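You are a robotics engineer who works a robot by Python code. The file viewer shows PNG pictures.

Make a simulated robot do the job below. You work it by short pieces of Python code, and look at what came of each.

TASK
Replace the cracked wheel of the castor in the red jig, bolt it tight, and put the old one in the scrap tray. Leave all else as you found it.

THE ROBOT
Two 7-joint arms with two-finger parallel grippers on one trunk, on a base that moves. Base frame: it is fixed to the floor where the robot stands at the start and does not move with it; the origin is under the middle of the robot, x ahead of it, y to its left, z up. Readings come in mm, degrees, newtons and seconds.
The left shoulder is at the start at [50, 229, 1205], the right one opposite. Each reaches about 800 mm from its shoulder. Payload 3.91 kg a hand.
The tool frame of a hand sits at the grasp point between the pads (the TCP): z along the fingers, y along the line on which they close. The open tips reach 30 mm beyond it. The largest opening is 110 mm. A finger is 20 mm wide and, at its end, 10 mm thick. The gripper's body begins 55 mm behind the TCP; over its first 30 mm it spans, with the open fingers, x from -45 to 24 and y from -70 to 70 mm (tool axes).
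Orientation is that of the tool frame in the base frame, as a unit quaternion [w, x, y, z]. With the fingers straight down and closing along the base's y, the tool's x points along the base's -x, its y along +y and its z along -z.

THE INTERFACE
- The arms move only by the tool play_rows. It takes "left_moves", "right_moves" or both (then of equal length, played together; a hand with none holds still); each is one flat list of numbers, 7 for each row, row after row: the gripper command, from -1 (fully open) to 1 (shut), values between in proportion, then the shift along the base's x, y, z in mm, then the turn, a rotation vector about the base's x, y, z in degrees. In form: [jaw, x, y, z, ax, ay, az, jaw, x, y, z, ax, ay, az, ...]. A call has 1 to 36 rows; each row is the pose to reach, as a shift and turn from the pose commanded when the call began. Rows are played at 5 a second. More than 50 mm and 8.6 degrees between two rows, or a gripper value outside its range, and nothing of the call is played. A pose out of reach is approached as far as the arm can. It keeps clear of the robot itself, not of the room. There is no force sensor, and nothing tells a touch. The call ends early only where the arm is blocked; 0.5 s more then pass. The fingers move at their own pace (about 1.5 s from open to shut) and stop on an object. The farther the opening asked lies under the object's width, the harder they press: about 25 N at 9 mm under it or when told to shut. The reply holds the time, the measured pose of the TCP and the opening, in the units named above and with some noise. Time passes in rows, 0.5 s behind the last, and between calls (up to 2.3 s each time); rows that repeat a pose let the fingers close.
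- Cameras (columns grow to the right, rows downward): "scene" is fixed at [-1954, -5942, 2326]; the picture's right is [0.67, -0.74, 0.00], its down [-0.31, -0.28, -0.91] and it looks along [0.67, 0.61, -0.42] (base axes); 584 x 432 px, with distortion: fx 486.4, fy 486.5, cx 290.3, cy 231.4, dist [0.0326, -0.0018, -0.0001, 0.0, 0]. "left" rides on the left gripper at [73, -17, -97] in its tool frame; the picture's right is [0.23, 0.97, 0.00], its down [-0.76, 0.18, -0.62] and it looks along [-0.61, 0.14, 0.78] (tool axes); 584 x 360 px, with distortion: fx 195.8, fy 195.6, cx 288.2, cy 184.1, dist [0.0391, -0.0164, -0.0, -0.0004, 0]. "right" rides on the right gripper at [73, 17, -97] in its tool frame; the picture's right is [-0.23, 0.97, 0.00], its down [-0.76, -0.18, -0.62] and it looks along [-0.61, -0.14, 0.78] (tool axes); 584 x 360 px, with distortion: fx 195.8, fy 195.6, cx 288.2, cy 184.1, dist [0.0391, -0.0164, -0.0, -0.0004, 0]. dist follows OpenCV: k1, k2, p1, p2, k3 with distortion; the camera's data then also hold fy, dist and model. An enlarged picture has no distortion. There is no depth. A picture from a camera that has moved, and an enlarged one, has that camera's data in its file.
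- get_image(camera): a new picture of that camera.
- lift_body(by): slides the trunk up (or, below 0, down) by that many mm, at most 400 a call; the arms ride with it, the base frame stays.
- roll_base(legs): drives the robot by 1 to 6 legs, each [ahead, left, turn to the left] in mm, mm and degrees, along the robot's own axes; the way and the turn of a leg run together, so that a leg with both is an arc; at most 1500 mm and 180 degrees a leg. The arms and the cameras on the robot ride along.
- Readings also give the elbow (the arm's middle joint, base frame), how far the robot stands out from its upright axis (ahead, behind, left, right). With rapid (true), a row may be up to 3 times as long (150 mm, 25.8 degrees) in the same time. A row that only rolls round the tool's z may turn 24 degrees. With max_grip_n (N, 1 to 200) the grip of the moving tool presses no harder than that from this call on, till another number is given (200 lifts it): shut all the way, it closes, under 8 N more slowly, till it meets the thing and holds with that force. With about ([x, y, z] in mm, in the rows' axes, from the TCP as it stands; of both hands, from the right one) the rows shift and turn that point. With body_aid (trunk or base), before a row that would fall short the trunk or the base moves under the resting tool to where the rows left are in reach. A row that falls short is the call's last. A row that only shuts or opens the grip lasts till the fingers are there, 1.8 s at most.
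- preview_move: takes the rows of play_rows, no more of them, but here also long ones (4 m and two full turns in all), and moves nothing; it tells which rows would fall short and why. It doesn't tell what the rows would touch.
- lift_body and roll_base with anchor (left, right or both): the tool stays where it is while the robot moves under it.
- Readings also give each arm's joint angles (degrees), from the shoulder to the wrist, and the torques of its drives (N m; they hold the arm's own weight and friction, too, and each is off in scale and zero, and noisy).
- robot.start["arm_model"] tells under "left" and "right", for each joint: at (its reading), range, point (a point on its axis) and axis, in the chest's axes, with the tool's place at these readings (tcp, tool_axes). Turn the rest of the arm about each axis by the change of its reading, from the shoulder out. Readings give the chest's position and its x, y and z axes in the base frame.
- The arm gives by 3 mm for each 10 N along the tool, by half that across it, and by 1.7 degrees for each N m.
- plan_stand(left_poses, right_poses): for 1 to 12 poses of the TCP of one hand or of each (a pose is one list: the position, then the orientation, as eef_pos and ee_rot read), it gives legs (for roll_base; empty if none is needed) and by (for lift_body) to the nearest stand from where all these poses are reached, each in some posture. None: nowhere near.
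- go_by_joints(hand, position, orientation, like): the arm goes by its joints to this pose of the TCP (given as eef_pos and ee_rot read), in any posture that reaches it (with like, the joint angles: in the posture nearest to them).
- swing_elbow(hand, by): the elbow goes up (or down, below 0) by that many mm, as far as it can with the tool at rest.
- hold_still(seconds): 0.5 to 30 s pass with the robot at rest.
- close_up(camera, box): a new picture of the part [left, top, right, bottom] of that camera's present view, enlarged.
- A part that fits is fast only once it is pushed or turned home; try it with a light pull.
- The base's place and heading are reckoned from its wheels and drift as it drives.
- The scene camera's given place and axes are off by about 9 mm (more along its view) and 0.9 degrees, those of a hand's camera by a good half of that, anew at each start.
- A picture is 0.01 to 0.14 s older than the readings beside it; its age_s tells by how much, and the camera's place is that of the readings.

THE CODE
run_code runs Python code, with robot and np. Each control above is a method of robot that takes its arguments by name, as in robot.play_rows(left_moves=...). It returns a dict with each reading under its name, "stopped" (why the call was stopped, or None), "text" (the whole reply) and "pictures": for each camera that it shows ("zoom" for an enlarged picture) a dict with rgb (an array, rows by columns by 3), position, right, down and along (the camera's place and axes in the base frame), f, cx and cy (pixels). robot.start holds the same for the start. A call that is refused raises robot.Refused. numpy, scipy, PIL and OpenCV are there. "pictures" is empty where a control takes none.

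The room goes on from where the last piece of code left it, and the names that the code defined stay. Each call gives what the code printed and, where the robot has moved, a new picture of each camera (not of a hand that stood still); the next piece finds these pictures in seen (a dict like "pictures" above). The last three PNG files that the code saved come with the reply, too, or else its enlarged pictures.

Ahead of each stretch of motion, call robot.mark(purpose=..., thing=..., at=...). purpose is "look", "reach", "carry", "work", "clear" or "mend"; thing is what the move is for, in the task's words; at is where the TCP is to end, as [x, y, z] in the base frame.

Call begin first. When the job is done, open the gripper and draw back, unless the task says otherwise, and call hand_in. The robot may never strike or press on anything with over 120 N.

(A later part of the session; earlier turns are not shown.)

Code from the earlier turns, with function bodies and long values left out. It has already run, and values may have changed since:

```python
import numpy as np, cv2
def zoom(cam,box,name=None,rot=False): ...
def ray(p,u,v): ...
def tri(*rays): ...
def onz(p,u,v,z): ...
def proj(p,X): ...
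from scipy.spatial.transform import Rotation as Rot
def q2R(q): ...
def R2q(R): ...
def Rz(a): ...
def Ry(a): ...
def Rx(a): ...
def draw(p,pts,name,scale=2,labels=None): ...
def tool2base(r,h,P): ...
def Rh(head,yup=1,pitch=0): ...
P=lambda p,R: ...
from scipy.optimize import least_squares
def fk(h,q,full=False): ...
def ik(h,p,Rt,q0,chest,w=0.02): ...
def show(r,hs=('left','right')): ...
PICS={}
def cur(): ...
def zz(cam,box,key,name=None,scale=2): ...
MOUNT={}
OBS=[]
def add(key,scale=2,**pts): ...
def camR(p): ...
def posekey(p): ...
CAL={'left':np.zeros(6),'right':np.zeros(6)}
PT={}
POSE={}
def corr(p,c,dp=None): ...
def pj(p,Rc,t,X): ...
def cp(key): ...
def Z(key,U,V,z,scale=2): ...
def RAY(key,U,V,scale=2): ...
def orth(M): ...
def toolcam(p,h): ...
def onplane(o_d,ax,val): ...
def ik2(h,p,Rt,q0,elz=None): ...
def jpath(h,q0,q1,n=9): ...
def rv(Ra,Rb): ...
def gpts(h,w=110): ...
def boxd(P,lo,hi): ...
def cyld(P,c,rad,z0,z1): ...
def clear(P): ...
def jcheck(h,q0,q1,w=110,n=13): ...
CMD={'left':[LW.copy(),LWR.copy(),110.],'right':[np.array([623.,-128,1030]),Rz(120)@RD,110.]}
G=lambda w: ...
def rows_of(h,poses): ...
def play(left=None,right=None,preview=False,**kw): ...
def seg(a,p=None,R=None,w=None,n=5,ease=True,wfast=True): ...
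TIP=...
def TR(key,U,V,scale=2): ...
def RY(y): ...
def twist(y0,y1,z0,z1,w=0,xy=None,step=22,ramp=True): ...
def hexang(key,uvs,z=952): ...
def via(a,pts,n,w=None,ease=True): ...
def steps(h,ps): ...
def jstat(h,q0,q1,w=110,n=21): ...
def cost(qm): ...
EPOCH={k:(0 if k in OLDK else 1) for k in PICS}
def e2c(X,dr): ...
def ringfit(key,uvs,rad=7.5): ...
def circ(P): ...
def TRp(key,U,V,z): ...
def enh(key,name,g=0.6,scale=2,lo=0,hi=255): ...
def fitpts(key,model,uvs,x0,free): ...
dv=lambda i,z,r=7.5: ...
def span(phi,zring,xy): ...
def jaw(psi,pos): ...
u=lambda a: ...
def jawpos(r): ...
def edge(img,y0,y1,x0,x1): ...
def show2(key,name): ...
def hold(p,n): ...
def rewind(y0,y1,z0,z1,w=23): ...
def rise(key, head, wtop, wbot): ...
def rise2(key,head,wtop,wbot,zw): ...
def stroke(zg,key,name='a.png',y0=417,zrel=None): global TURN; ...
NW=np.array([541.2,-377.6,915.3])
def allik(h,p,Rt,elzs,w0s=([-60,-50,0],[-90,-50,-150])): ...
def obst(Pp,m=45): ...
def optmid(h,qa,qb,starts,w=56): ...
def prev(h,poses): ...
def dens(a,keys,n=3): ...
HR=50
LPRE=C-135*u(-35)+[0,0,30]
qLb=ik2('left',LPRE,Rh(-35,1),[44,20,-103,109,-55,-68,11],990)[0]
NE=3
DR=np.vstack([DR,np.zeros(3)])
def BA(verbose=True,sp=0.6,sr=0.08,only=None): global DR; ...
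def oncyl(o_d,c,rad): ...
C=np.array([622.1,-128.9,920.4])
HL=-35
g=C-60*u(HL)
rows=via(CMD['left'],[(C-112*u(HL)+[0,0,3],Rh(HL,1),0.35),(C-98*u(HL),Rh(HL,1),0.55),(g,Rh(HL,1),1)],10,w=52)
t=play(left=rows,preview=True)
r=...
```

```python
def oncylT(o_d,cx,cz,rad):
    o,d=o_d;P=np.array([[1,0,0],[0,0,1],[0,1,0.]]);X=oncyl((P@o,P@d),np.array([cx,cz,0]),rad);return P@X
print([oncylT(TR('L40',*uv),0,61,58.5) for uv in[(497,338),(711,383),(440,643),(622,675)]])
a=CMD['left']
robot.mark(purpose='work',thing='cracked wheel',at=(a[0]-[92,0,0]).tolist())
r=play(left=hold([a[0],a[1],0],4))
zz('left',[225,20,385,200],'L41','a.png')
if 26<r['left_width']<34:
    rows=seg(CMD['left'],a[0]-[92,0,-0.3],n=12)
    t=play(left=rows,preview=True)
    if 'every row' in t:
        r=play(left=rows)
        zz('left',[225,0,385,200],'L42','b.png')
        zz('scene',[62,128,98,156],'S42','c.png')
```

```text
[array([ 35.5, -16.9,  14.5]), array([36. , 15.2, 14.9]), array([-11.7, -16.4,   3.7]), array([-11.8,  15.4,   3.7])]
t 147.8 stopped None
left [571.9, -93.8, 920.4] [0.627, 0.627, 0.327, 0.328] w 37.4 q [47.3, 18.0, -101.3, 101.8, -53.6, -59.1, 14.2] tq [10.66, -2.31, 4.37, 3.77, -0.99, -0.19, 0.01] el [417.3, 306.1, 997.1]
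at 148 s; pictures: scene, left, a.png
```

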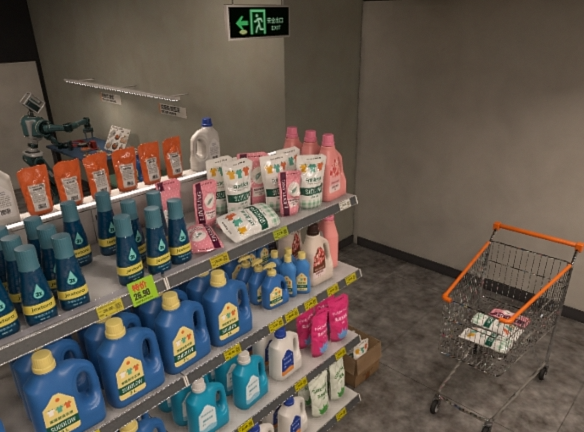

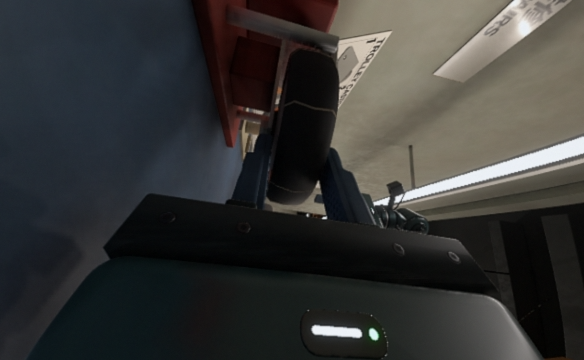

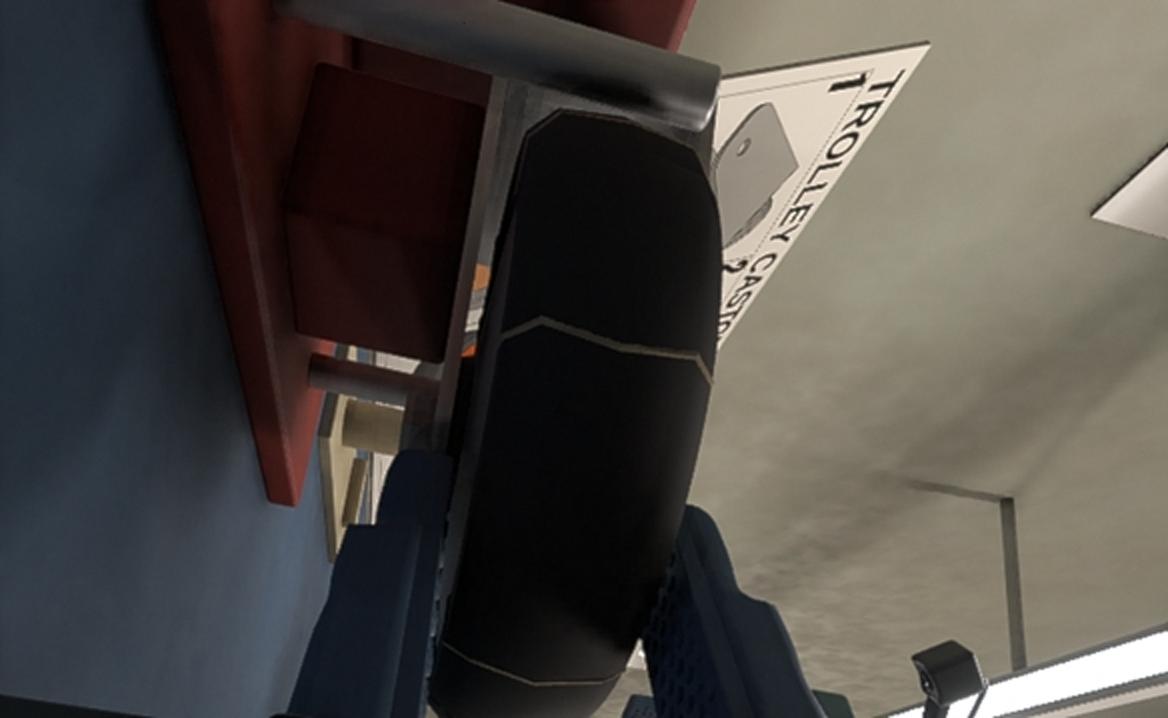

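```python
rows=seg(CMD['left'],a[0]-[92,0,0],n=12)
t=play(left=rows,preview=True)
if 'every row' in t:
    r=play(left=rows)
    zz('left',[225,0,385,200],'L42','a.png')
    zz('scene',[62,128,98,156],'S42','b.png')
```

```text
every row is in reach
t 151.2 stopped None
left [481.7, -92.9, 919.9] [0.626, 0.628, 0.327, 0.328] w 37.4 q [40.3, 17.6, -106.5, 111.3, -58.3, -69.8, 6.7] tq [9.67, -2.67, 4.3, 5.51, -1.6, -0.02, 0.05] el [388.6, 303.2, 970.5]
at 151 s; pictures: scene, left, a.png, b.png
```

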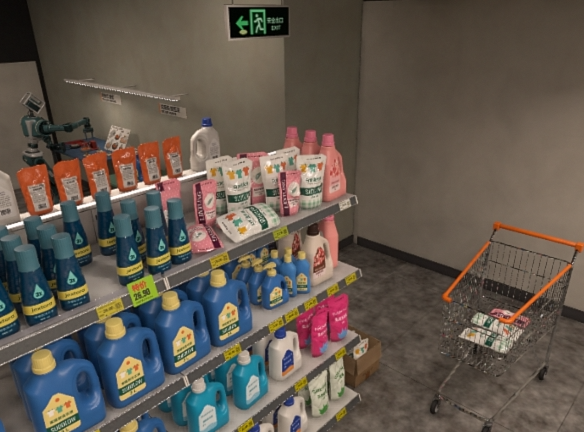

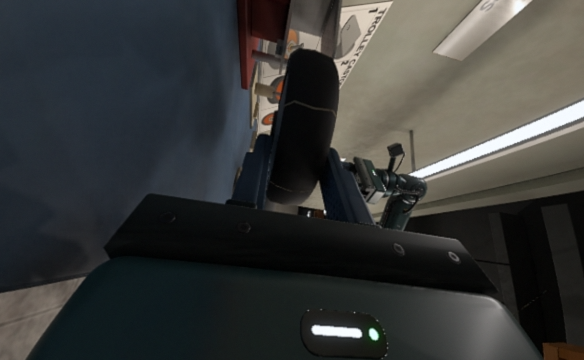

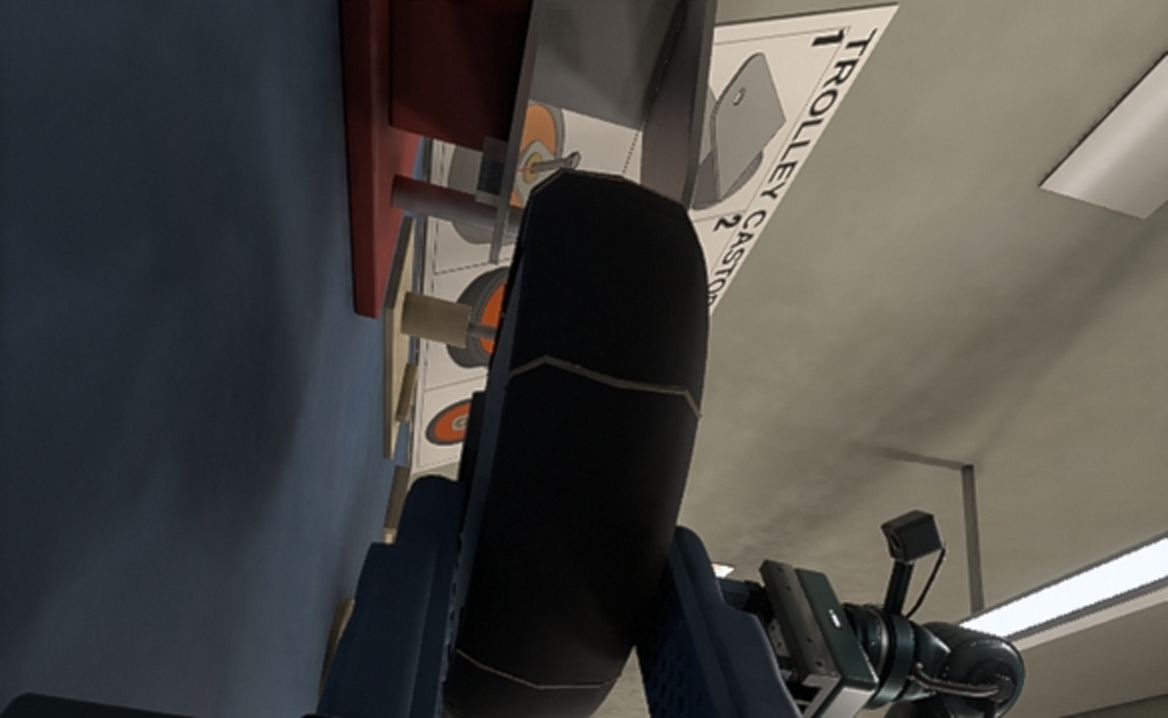

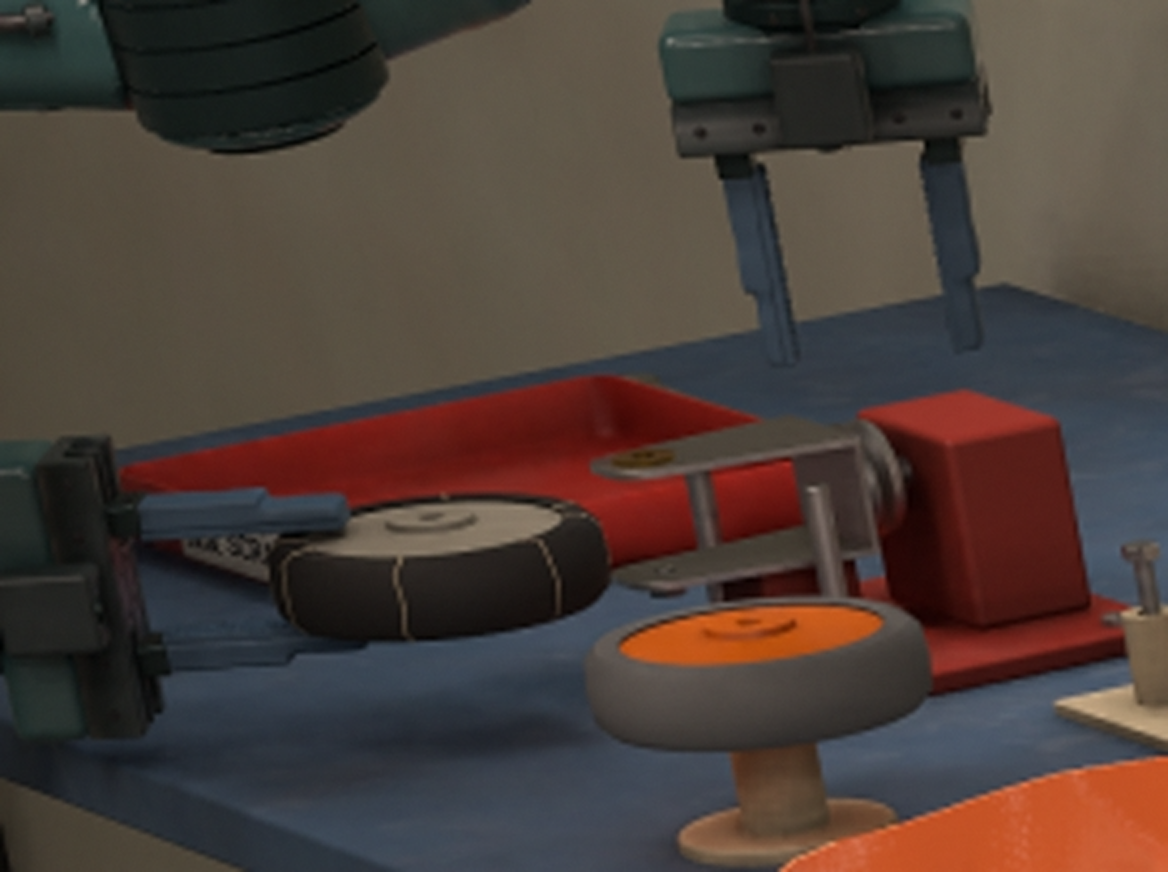

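```python
CW=np.array([650.,95,965]);HW=-15
lp=CW-60*u(HW)
rows=via(CMD['left'],[([486,-60,945],Rh(-33,1),0.25),([530,50,965],Rh(-24,1),0.68),(lp,Rh(HW,1),1)],13)
print(steps('left',rows))
ext=rows+seg(rows[-1],[685,190,925.3],Rh(0,1,27),n=6)
ext+=seg(ext[-1],[620,190,985],Rh(0,1,45),n=4)
t=play(left=ext,preview=True)
print([clear(p+gpts('left',38)@R_.T) for p,R_,w in rows[::3]])
robot.mark(purpose='carry',thing='cracked wheel',at=lp.tolist())
if 'every row' in t: r=play(left=rows)
qRa=np.array(r['right_joint angles']);E=NW-135*u(HR);E[2]=1050
for elz in(1020,1070):
    qRb,e,el=ik2('right',E,Rh(HR,-1),[-30,40,20,90,-45,60,-15],elz);print(qRb,e,el,jstat('right',qRa,qRb,56))
```

```text
(np.float64(28.9), np.float64(2.2))
every row is in reach
[{'table': 21, 'wheel': 52}, {'table': 40, 'wheel': 61}, {'table': 54}, {'table': 57, 'tray': 53}, {'table': 57, 'tray': 38}]
t 154.3 stopped None
left [591.9, 109.6, 965.6] [0.561, 0.562, 0.429, 0.43] w 37.4 q [48.4, 47.7, -98.0, 123.7, -51.7, -69.5, 15.1] tq [10.68, 1.26, 4.98, 4.42, -1.55, -0.46, -0.05] el [364.4, 444.3, 1052.8]
[-34.  43.  52.  94. -38.  83.   8.] 0.0 [  89. -453. 1020.] {'len': 406, 'straight': 181, 'dev': 124, 'minz': 1039, 'miny': -478, 'clear': {'new': 44}}
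[-48.  50.  51.  94. -25.  76.  -2.] 0.0 [  72. -478. 1070.] {'len': 403, 'straight': 184, 'dev': 134, 'minz': 1017, 'miny': -482, 'clear': {'new': 24, 'wheel': 69}}
at 154 s; pictures: scene, left
```

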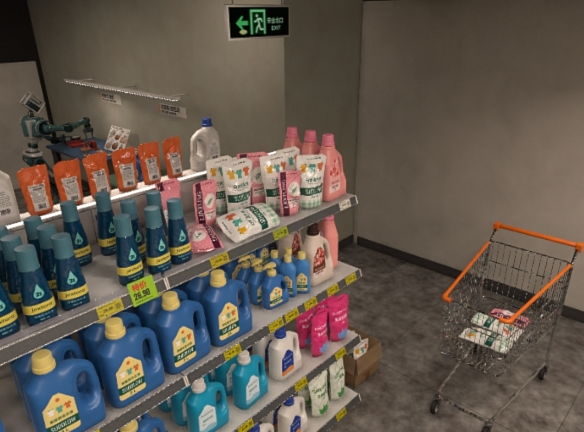

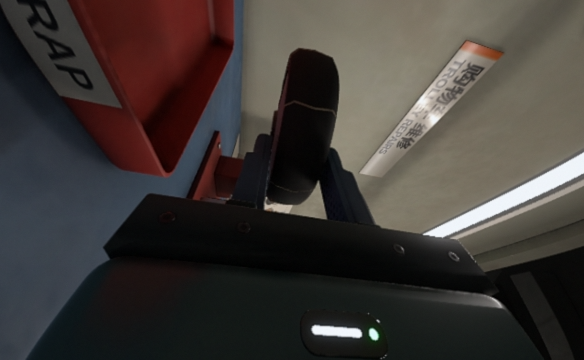

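```python
NW=np.array([540.4,-378.3,915.3]);E=NW-135*u(HR);E[2]=1060
qRb,e,el=ik2('right',E,Rh(HR,-1),[-30,40,20,90,-45,60,-15],1000);print(qRb,e,el,jstat('right',qRa,qRb,56))
robot.mark(purpose='reach',thing='new wheel',at=(NW-60*u(HR)).tolist())
r=robot.go_by_joints(hand='right',position=E.tolist(),orientation=R2q(Rh(HR,-1)),like=[float(a) for a in qRb]);show(r,['right'])
CMD['right']=[E.copy(),Rh(HR,-1),56.]
Rr=Rh(HR,-1);g=-60*u(HR)
keys=[(NW-65*u(HR)+g,Rr),(NW+g,Rr),(NW+g+[0,0,20],Rr),(C-[95,0,0]+g,Rr),(C+g,Rr),(C+g-60*u(HR),Rr)]
print(prev('right',dens(CMD['right'],keys,5)))
```

```text
[-28.  40.  55.  95. -43.  86.  14.] 0.0 [ 103. -442. 1000.] {'len': 416, 'straight': 182, 'dev': 118, 'minz': 1053, 'miny': -480, 'clear': {'new': 65}}
t 159.7 stopped None
right [452.8, -481.8, 1059.5] [-0.664, 0.665, -0.24, 0.243] w 55.9 q [-49.6, 51.0, 52.9, 94.7, -23.9, 75.9, -1.7] tq [0.42, 8.55, 5.49, 2.12, 1.04, 0.2, -0.05] el [68.3, -481.5, 1074.9]
every row is in reach
at 160 s; pictures: scene, right
```

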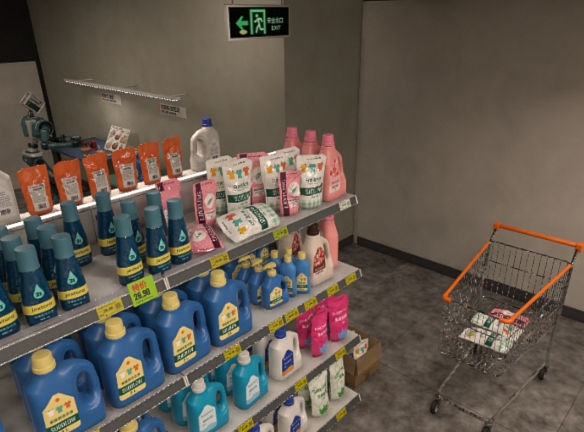

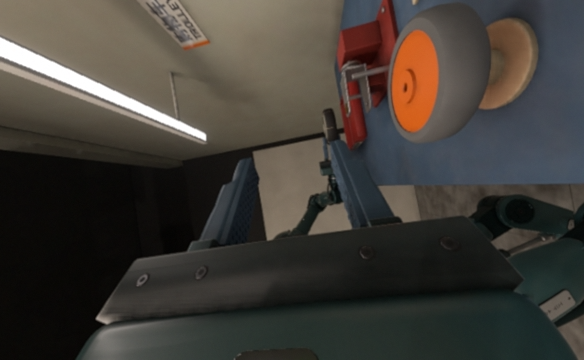

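```python
zz('right',[330,0,520,150],'R43','c.png')
pg=NW-104*u(HR)
rows=via(CMD['right'],[(NW-128*u(HR)+[0,0,25],Rr,0.62),(NW-116*u(HR)+[0,0,2],Rr,0.85),(pg,Rr,1)],11,w=56)
print(steps('right',rows),[clear(p+gpts('right',56)@R_.T) for p,R_,w in rows[5::2]])
r=play(right=rows)
zz('right',[215,20,385,200],'R44','a.png')
```

```text
(np.float64(20.3), np.float64(0.0)) [{'table': 42, 'new': 38}, {'table': 16, 'new': 30}, {'table': 8, 'new': 18}]
t 162.3 stopped None
right [475.2, -457.9, 915.5] [-0.664, 0.665, -0.24, 0.243] w 55.9 q [-32.1, 47.8, 24.9, 79.1, -28.5, 77.0, -19.6] tq [1.36, 9.31, 4.85, 3.36, 0.91, 0.32, 0.02] el [110.8, -464.9, 1021.3]
at 162 s; pictures: scene, right, c.png, a.png
```

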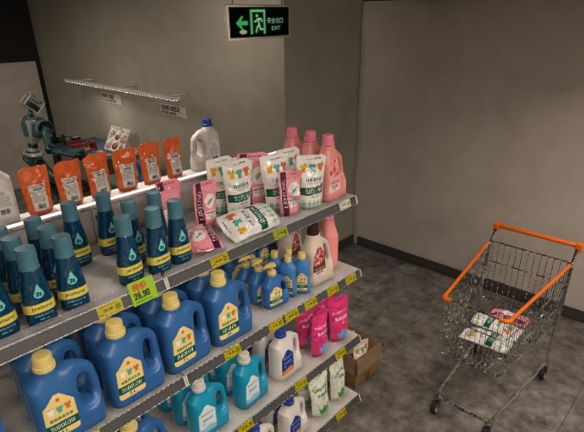

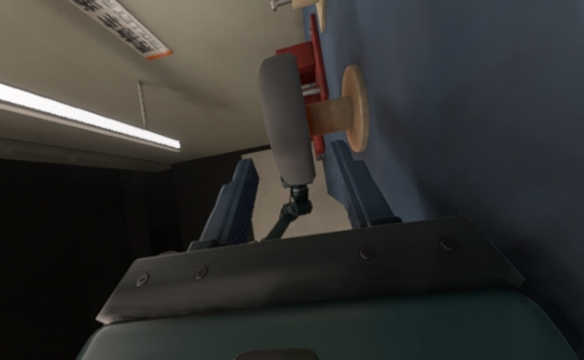

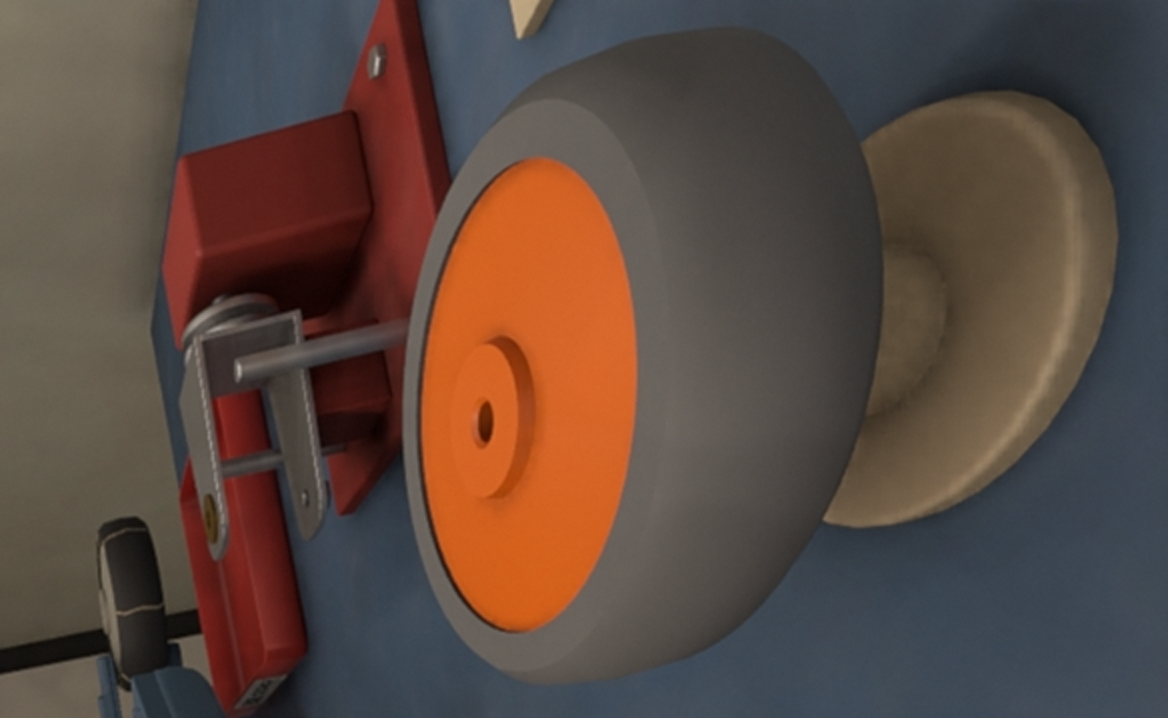

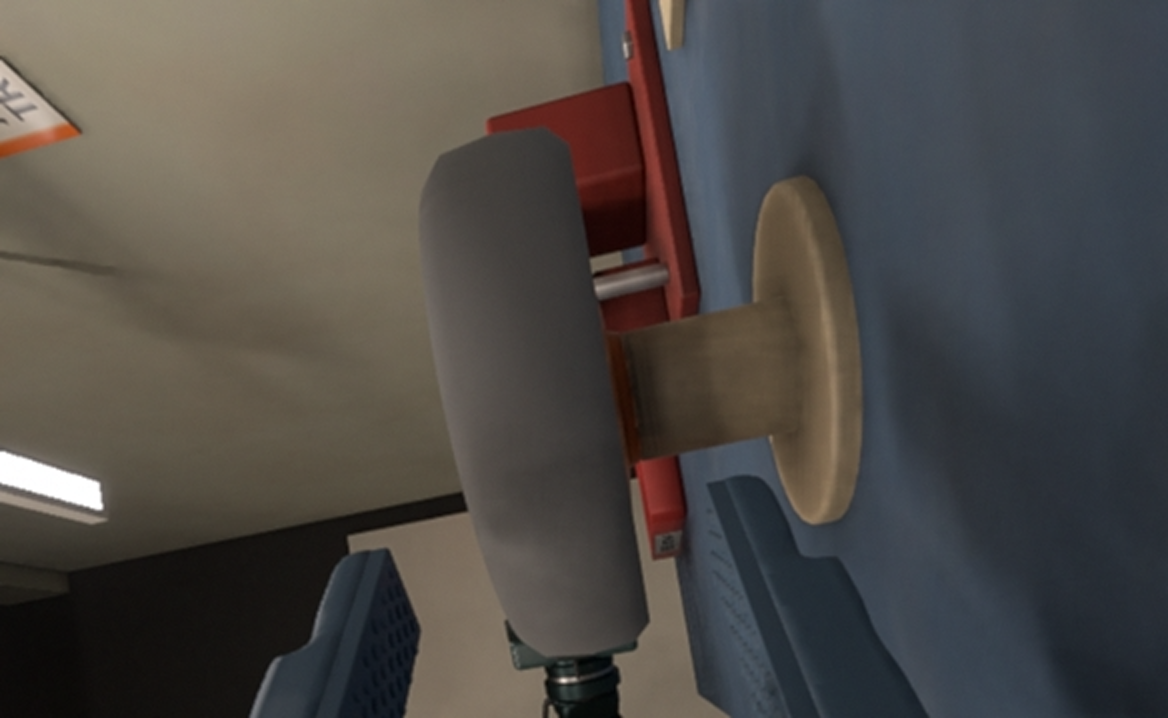

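```python
add('R43',hub=(483,423),pinR=(238,371),wash=(208,519))
print('tyre top/bottom, hub bottom (tool y is down):',oncylT(TR('R44',440,385),0,104,58.5),oncylT(TR('R44',612,385),0,104,58.5),oncylT(TR('R44',631,395),0,104,15.5))
def tangent_centre(key,uv1,uv2,rad):
    (o,d1),(_,d2)=TR(key,*uv1),TR(key,*uv2);a=np.array([d1[0],d1[2]]);b=np.array([d2[0],d2[2]]);a/=np.linalg.norm(a);b/=np.linalg.norm(b)
    m=(a+b)/np.linalg.norm(a+b);half=np.arccos(a@b)/2;return (np.array([o[0],o[2]])+m*rad/np.sin(half)).round(1)
print('centre (tool x,z)',tangent_centre('R44',(505,133),(585,655),62.5))
gp=NW-60*u(HR)
r=play(right=seg(CMD['right'],gp,n=7)+hold([gp,Rr,0],4))
zz('right',[235,20,385,215],'R45','a.png')
```

```text
tyre top/bottom, hub bottom (tool y is down): [ 28.4 -15.6  52.8] [22.3 15.9 49.9] [ 4.6 20.2 89.2]
centre (tool x,z) [ -2.5 104.8]
t 165.4 stopped None
right [501.2, -422.7, 916.0] [0.665, -0.665, 0.24, -0.242] w 37.4 q [-29.0, 46.9, 20.7, 84.0, -30.3, 70.4, -18.1] tq [1.93, 9.46, 4.83, 3.3, 0.87, 0.33, 0.0] el [120.1, -463.9, 1010.3]
at 165 s; pictures: scene, right, a.png
```

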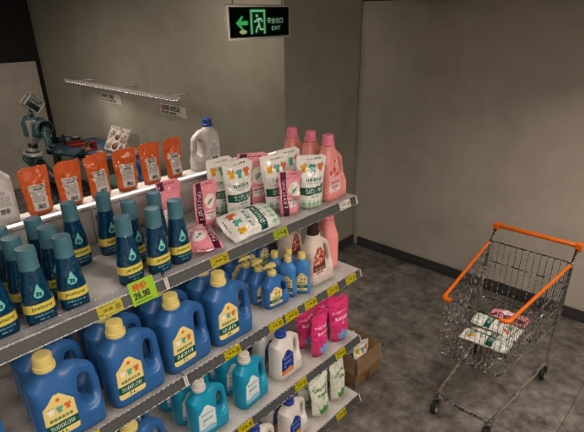

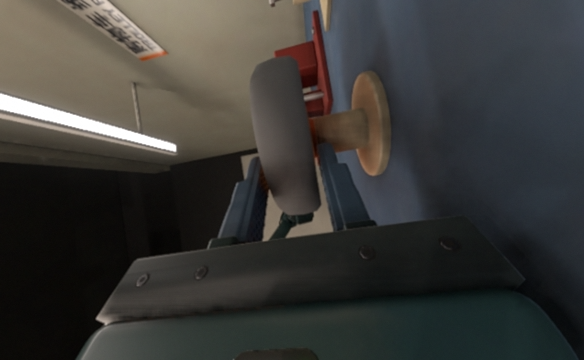

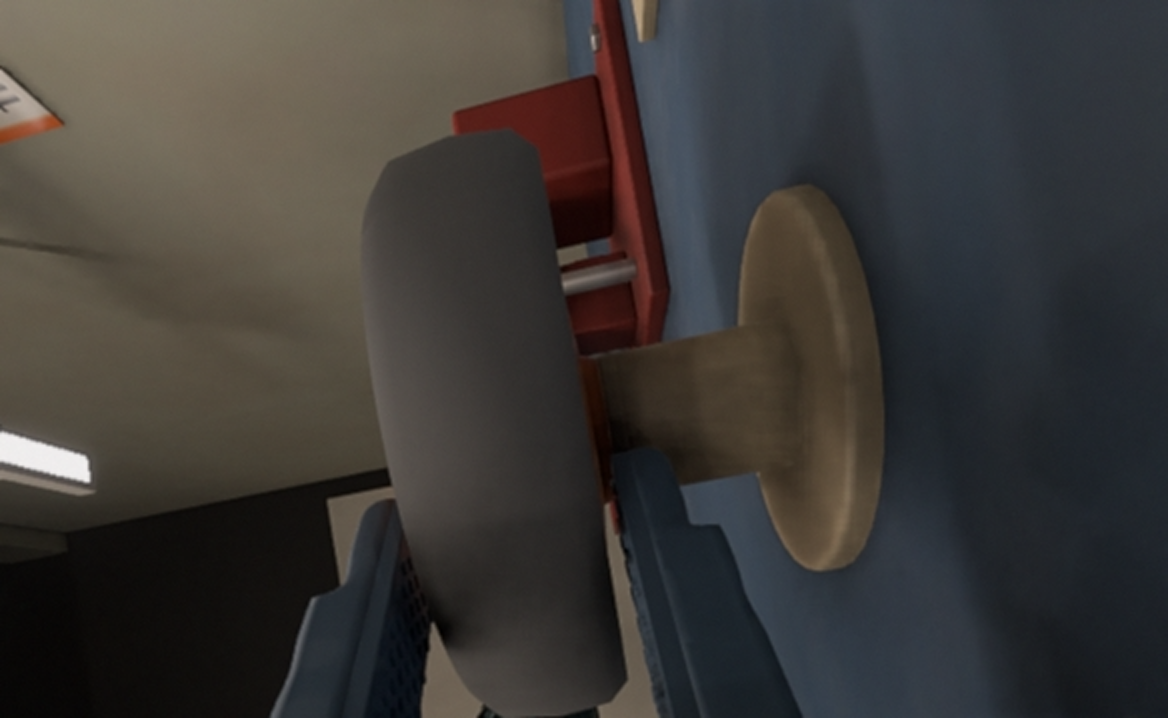

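```python
print('centre (tool x,z)',tangent_centre('R45',(470,132),(560,714),62.5))
WT=np.array([-2.0,0,60.5])
wp=lambda c,R_=Rr:np.array(c,float)-R_@WT
CI=np.array([622.1,-128.9,920.6])
rows=via(CMD['right'],[(CMD['right'][0]+[0,0,24],Rr,0.2),(wp([524,-300,942]),Rr,0.48),(wp([522,-160,926]),Rr,0.8),(wp(CI-[88,0,0]),Rr,1)],18)
print(steps('right',rows));t=play(right=rows,preview=True)
robot.mark(purpose='carry',thing='new wheel',at=wp(CI).tolist())
if 'every row' in t:
    r=play(right=rows)
    zz('right',[235,0,385,215],'R46','a.png')
    zz('scene',[62,128,98,156],'S46','b.png')
```

```text
centre (tool x,z) [-0.4 61.6]
(np.float64(33.9), np.float64(0.0))
every row is in reach
t 169.3 stopped None
right [497.3, -176.2, 920.0] [-0.664, 0.666, -0.24, 0.242] w 37.4 q [-29.6, 36.6, -3.9, 119.0, -49.0, 31.0, -14.0] tq [2.07, 4.77, 3.19, 6.83, 0.79, 0.39, 0.05] el [94.5, -414.3, 975.2]
at 169 s; pictures: scene, right, a.png, b.png
```

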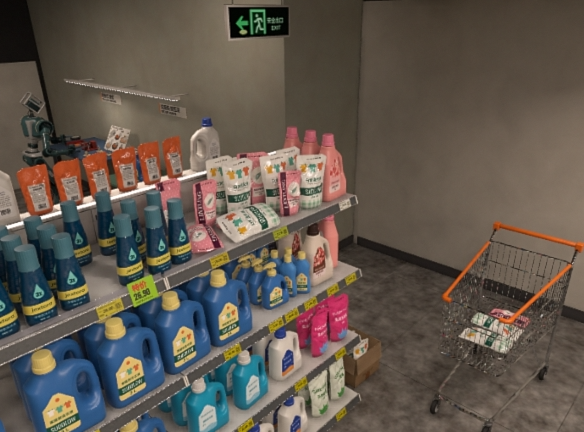

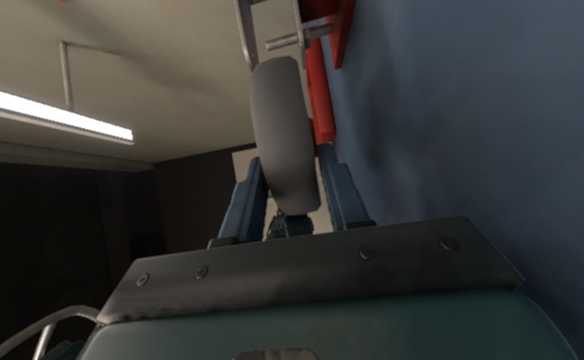

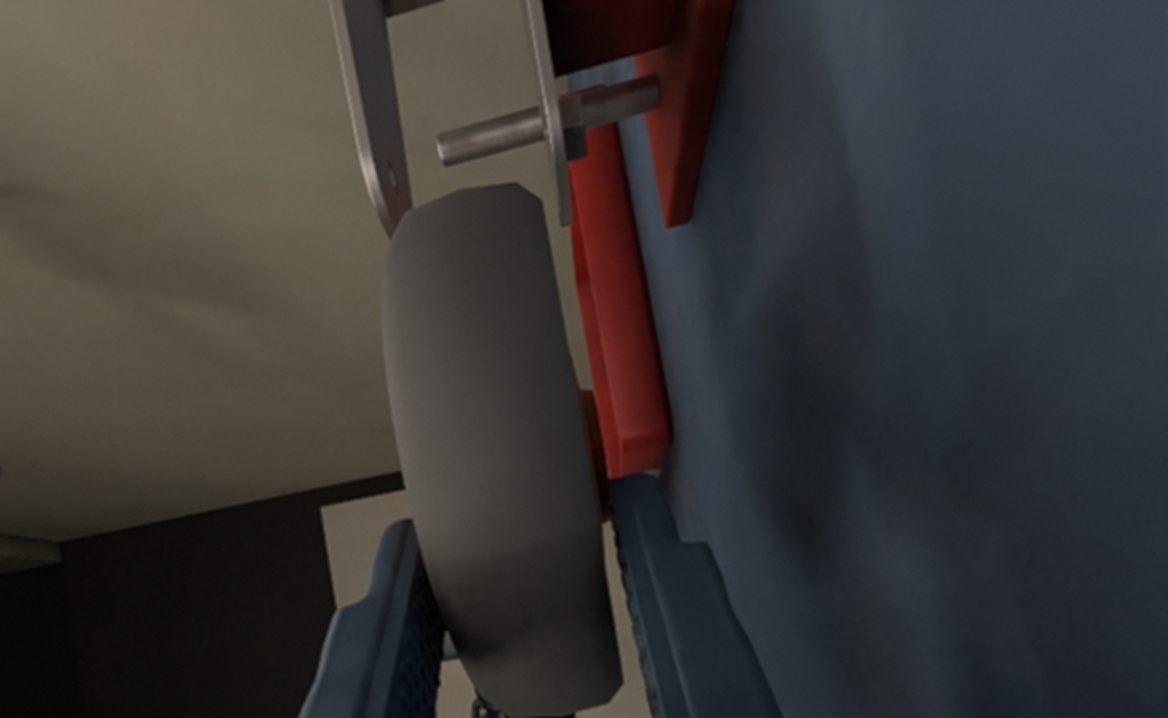

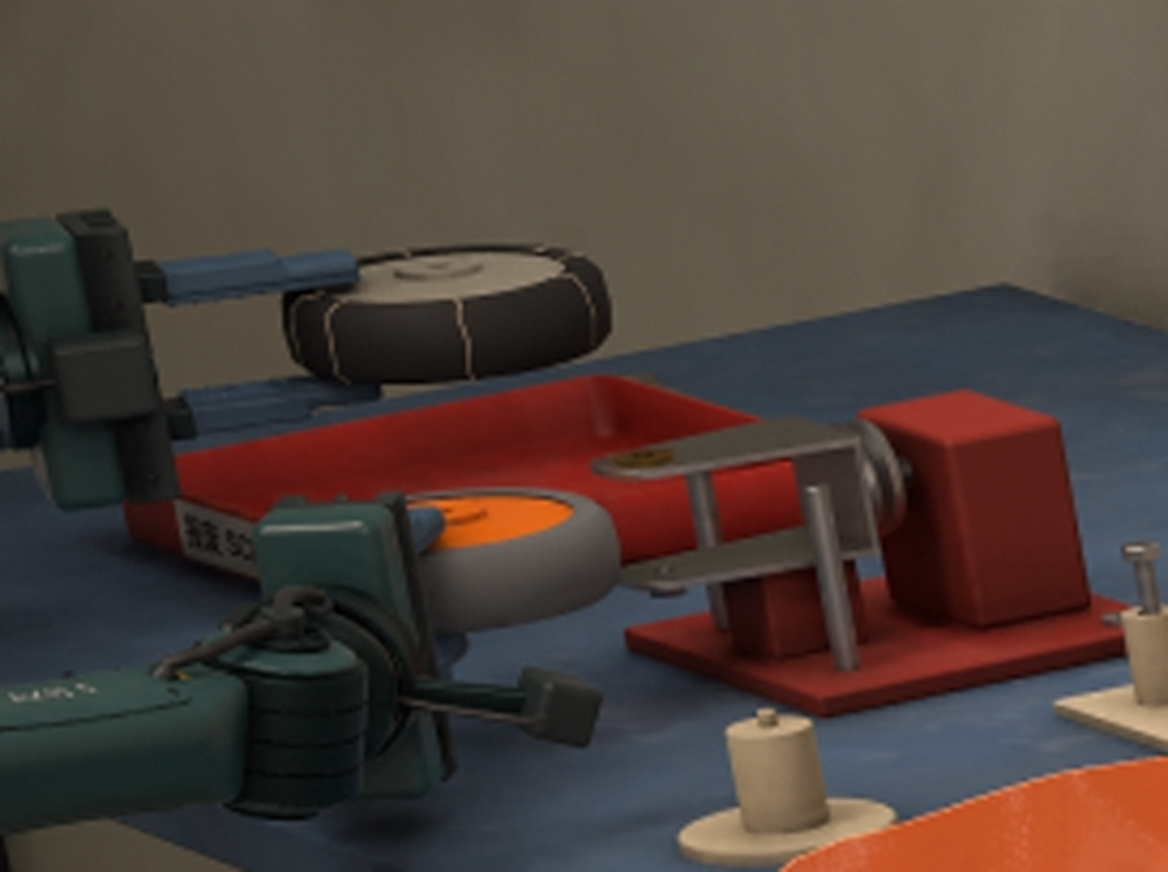

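```python
zz('right',[232,15,322,90],'R46b');enh('R46b','a.png',0.75)
zz('right',[290,100,335,160],'R46c');enh('R46c','b.png',0.6)
```

```text
at 169 s; pictures: a.png, b.png
```

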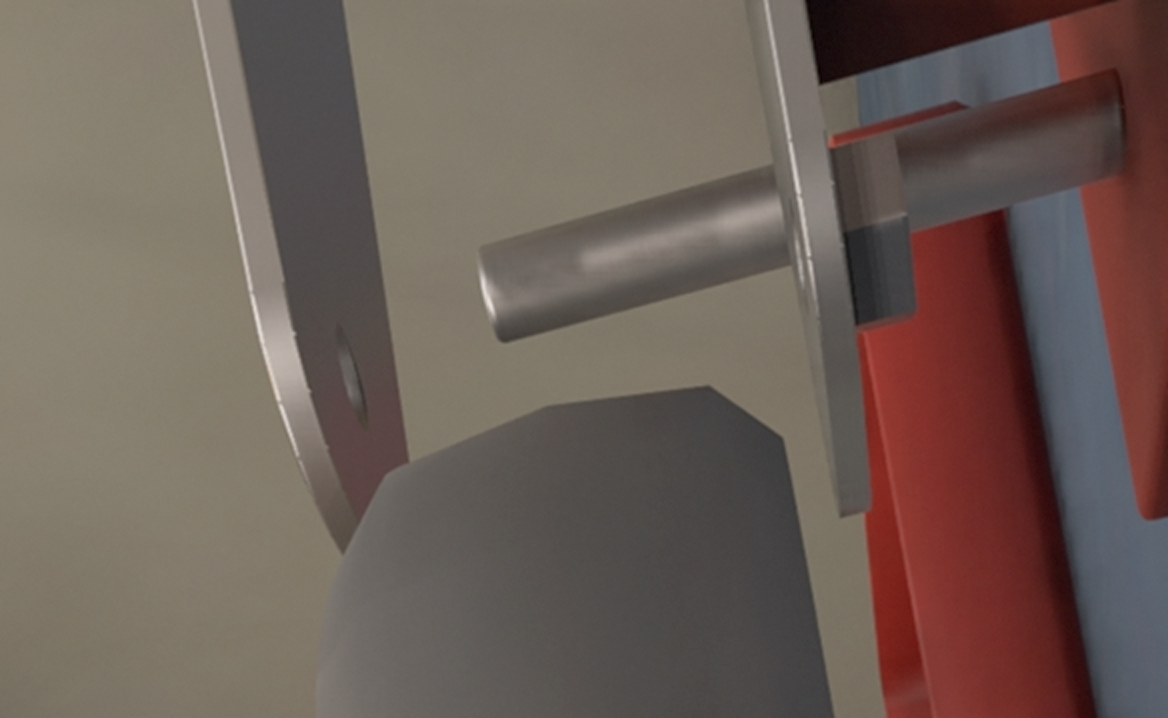

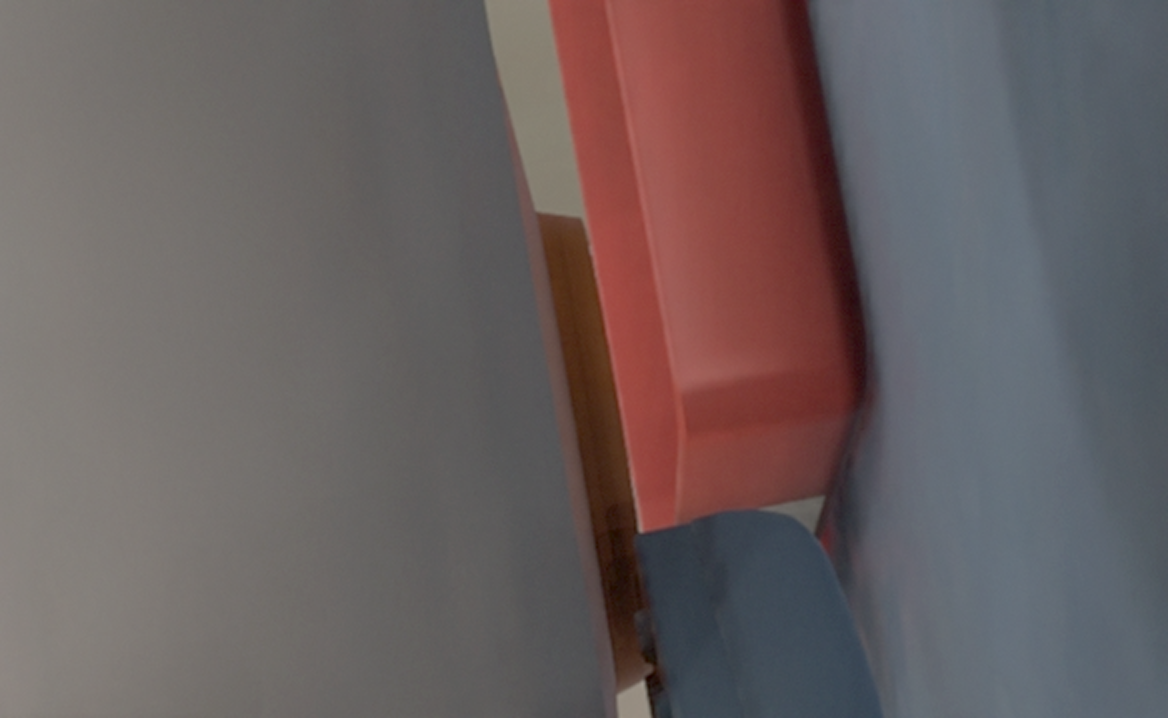

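```python
def at_range(o_d,rng):
    o,d=o_d;return (o+d*rng/np.hypot(d[0],d[2])).round(2)
o=TR('R46b',352,377)[0]
Ct=Rr.T@(np.array([622.1,-128.9,920.6])-np.array(r['right_eef_pos']));rngC=np.hypot(*(Ct-o)[[0,2]]);print(Ct,rngC)
print('upper hole',at_range(TR('R46b',352,377),rngC),'lower hole',at_range(TR('R46b',796,246),rngC))
rngW=np.hypot(-0.4-o[0],61.6-o[2])
print('hub bottom',at_range(TR('R46c',581,218),np.sqrt(rngW**2-16**2)),at_range(TR('R46c',653,670),np.sqrt(rngW**2-16**2)))
print('tyre far tangent',[at_range(TR('R46b',*uv),np.sqrt(rngW**2-q**2)) for uv,q in[((783,437),58.5),((709,387),62),((548,406),62.5),((386,473),62)]])
print('tyre near tangent',[at_range(TR('R46',*uv),np.sqrt(rngW**2-q**2)) for uv,q in[((622,684),58.5)]])
print('centre',tangent_centre('R46',(465,188),(565,714),62.5))
```

```text
[ 65.19849256  -0.6        116.45379585] 212.22903218313655
upper hole [ 64.11 -21.37 116.4 ] lower hole [ 64.66  20.43 116.43]
hub bottom [14.33 20.46 67.13] [-14.17  20.18  53.29]
tyre far tangent [array([56.4 , 16.1 , 67.84]), array([60.64, 11.57, 66.99]), array([62.07,  0.14, 66.92]), array([ 60.7 , -12.44,  66.99])]
tyre near tangent [array([-40.74,  15.17,  20.66])]
centre [-0.2 61.3]
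at 169 s; pictures: none, as the robot has not moved
```

```python
PIN=CMD['right'][0]+[84.9,0.5,0.7]
rows=seg(CMD['right'],PIN-[25,0,0],n=8,ease=2)
for q in rows: q[0][2]=PIN[2]
robot.mark(purpose='work',thing='new wheel',at=PIN.tolist())
r=play(right=rows);print(CMD['right'][0])
zz('right',[280,45,345,150],'R47');enh('R47','a.png',0.6)
```

```text
t 171.2 stopped None
right [556.4, -176.1, 921.4] [-0.664, 0.666, -0.24, 0.242] w 37.4 q [-15.6, 38.2, -10.5, 111.1, -50.1, 29.4, -8.7] tq [5.21, 5.36, 3.68, 6.76, 0.85, 0.33, 0.06] el [152.3, -421.6, 961.1]
[ 556.6434385  -176.03126403  921.3       ]
at 171 s; pictures: scene, right, a.png
```

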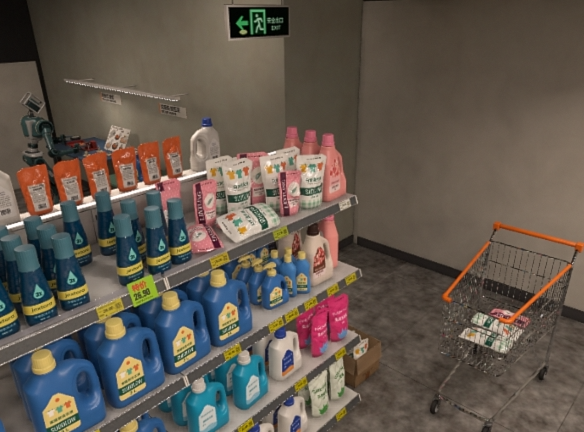

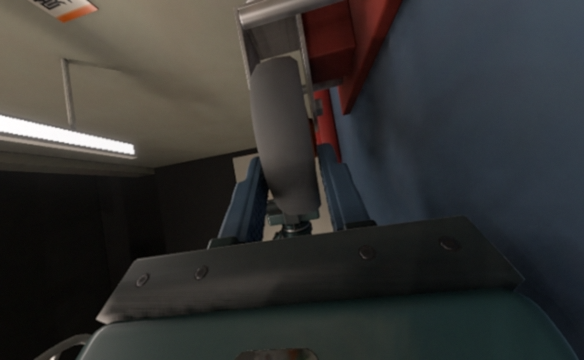

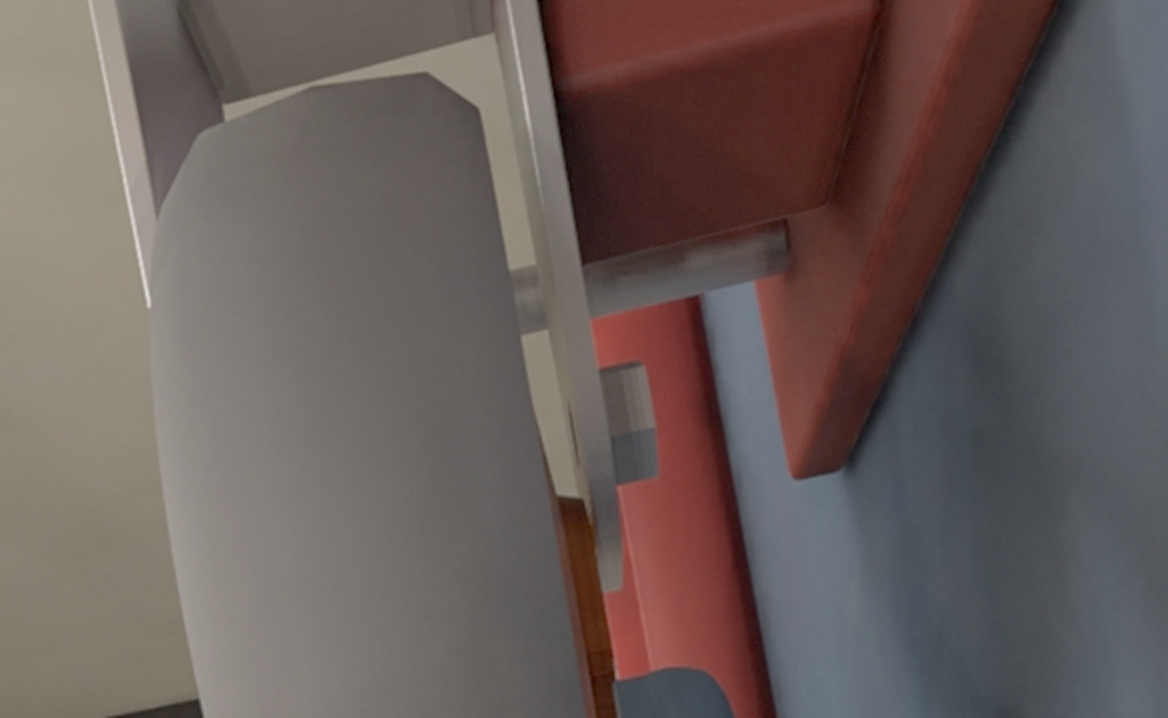

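```python
print('hole now',at_range(TR('R47',574,436),np.hypot(18.9-o[0],77.5-o[2])))
r=play(right=seg(CMD['right'],PIN+[0.8,0,-0.3],n=6,ease=2));print(CMD['right'][0])
zz('right',[235,25,345,165],'R48');enh('R48','a.png',0.6)
zz('right',[295,105,340,155],'R48b');enh('R48b','b.png',0.6)
```

```text
hole now [18.52 20.87 77.37]
t 172.5 stopped None
right [581.3, -176.7, 920.8] [-0.663, 0.667, -0.24, 0.242] w 37.4 q [-10.0, 38.1, -12.9, 107.3, -50.4, 29.6, -7.1] tq [5.97, 4.96, 3.98, 6.38, 0.82, 0.32, 0.01] el [176.1, -418.5, 956.5]
[ 582.4434385  -176.03126403  921.        ]
at 173 s; pictures: scene, right, a.png, b.png
```

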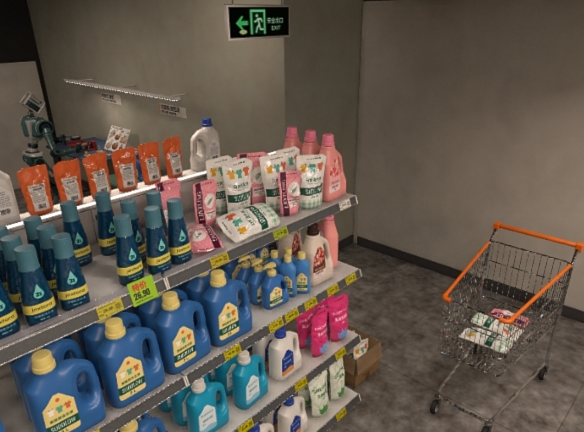

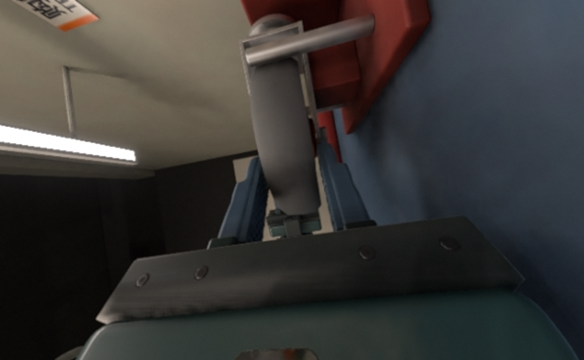

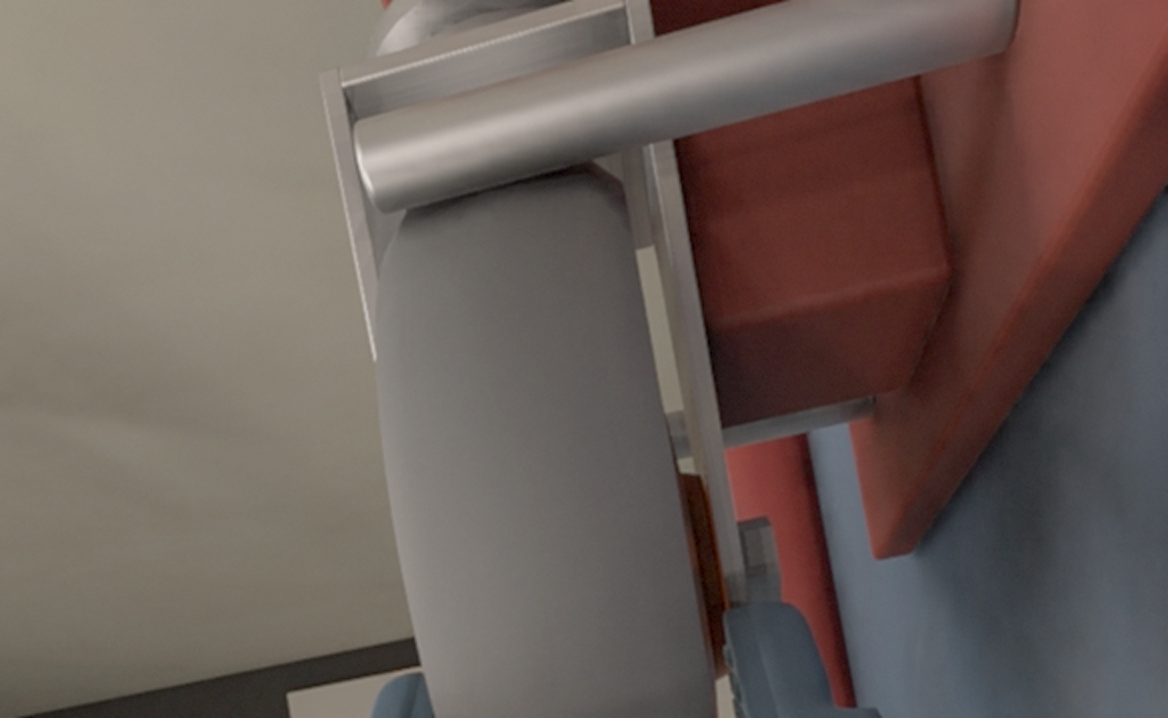

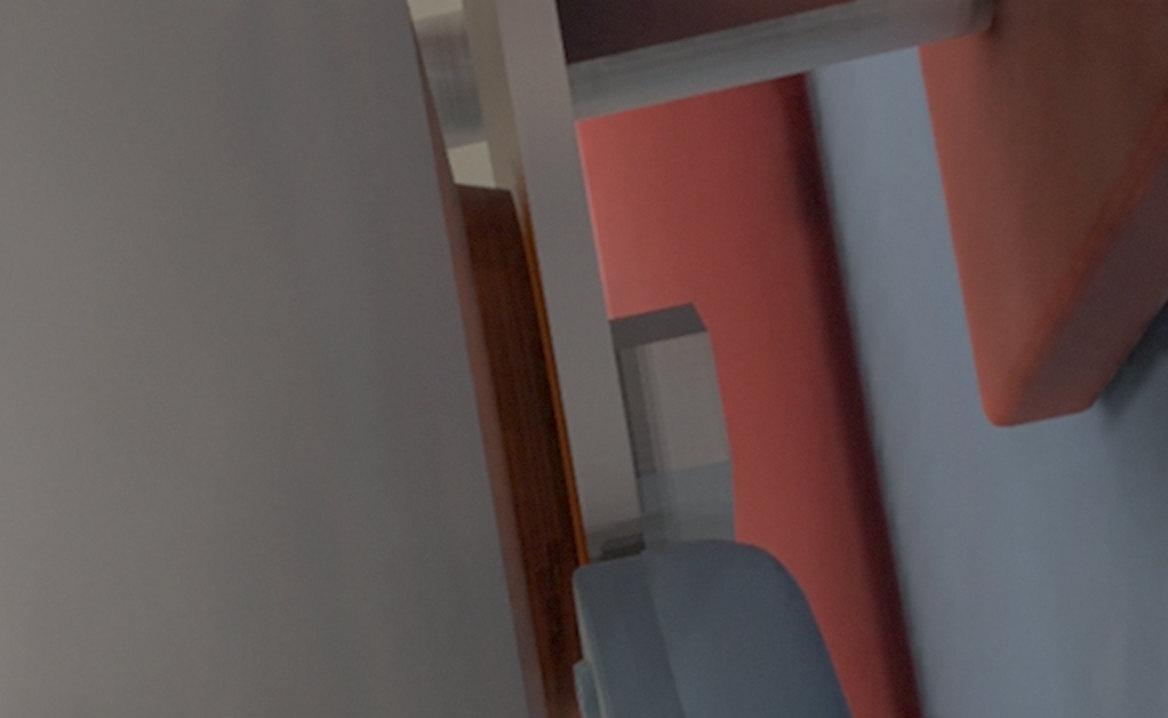

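```python
import inspect
print(CMD)
r=robot.get_image(camera='right')
print(r['text'])
from PIL import Image
Image.fromarray(r['pictures']['right']['rgb']).resize((1168,720),Image.LANCZOS).save('r.png')
r2=robot.get_image(camera='left')
Image.fromarray(r2['pictures']['left']['rgb']).resize((1168,720),Image.LANCZOS).save('l.png')
```

```text
{'left': [array([592.04445042, 110.52914271, 965.        ]), array([[ 0.25881905,  0.        ,  0.96592583],
       [ 0.96592583,  0.        , -0.25881905],
       [ 0.        ,  1.        ,  0.        ]]), 0], 'right': [array([ 582.4434385 , -176.03126403,  921.        ]), array([[ 0.76604444,  0.        ,  0.64278761],
       [-0.64278761,  0.        ,  0.76604444],
       [ 0.        , -1.        ,  0.        ]]), 0]}
taken
at 173 s; pictures: r.png, l.png
```

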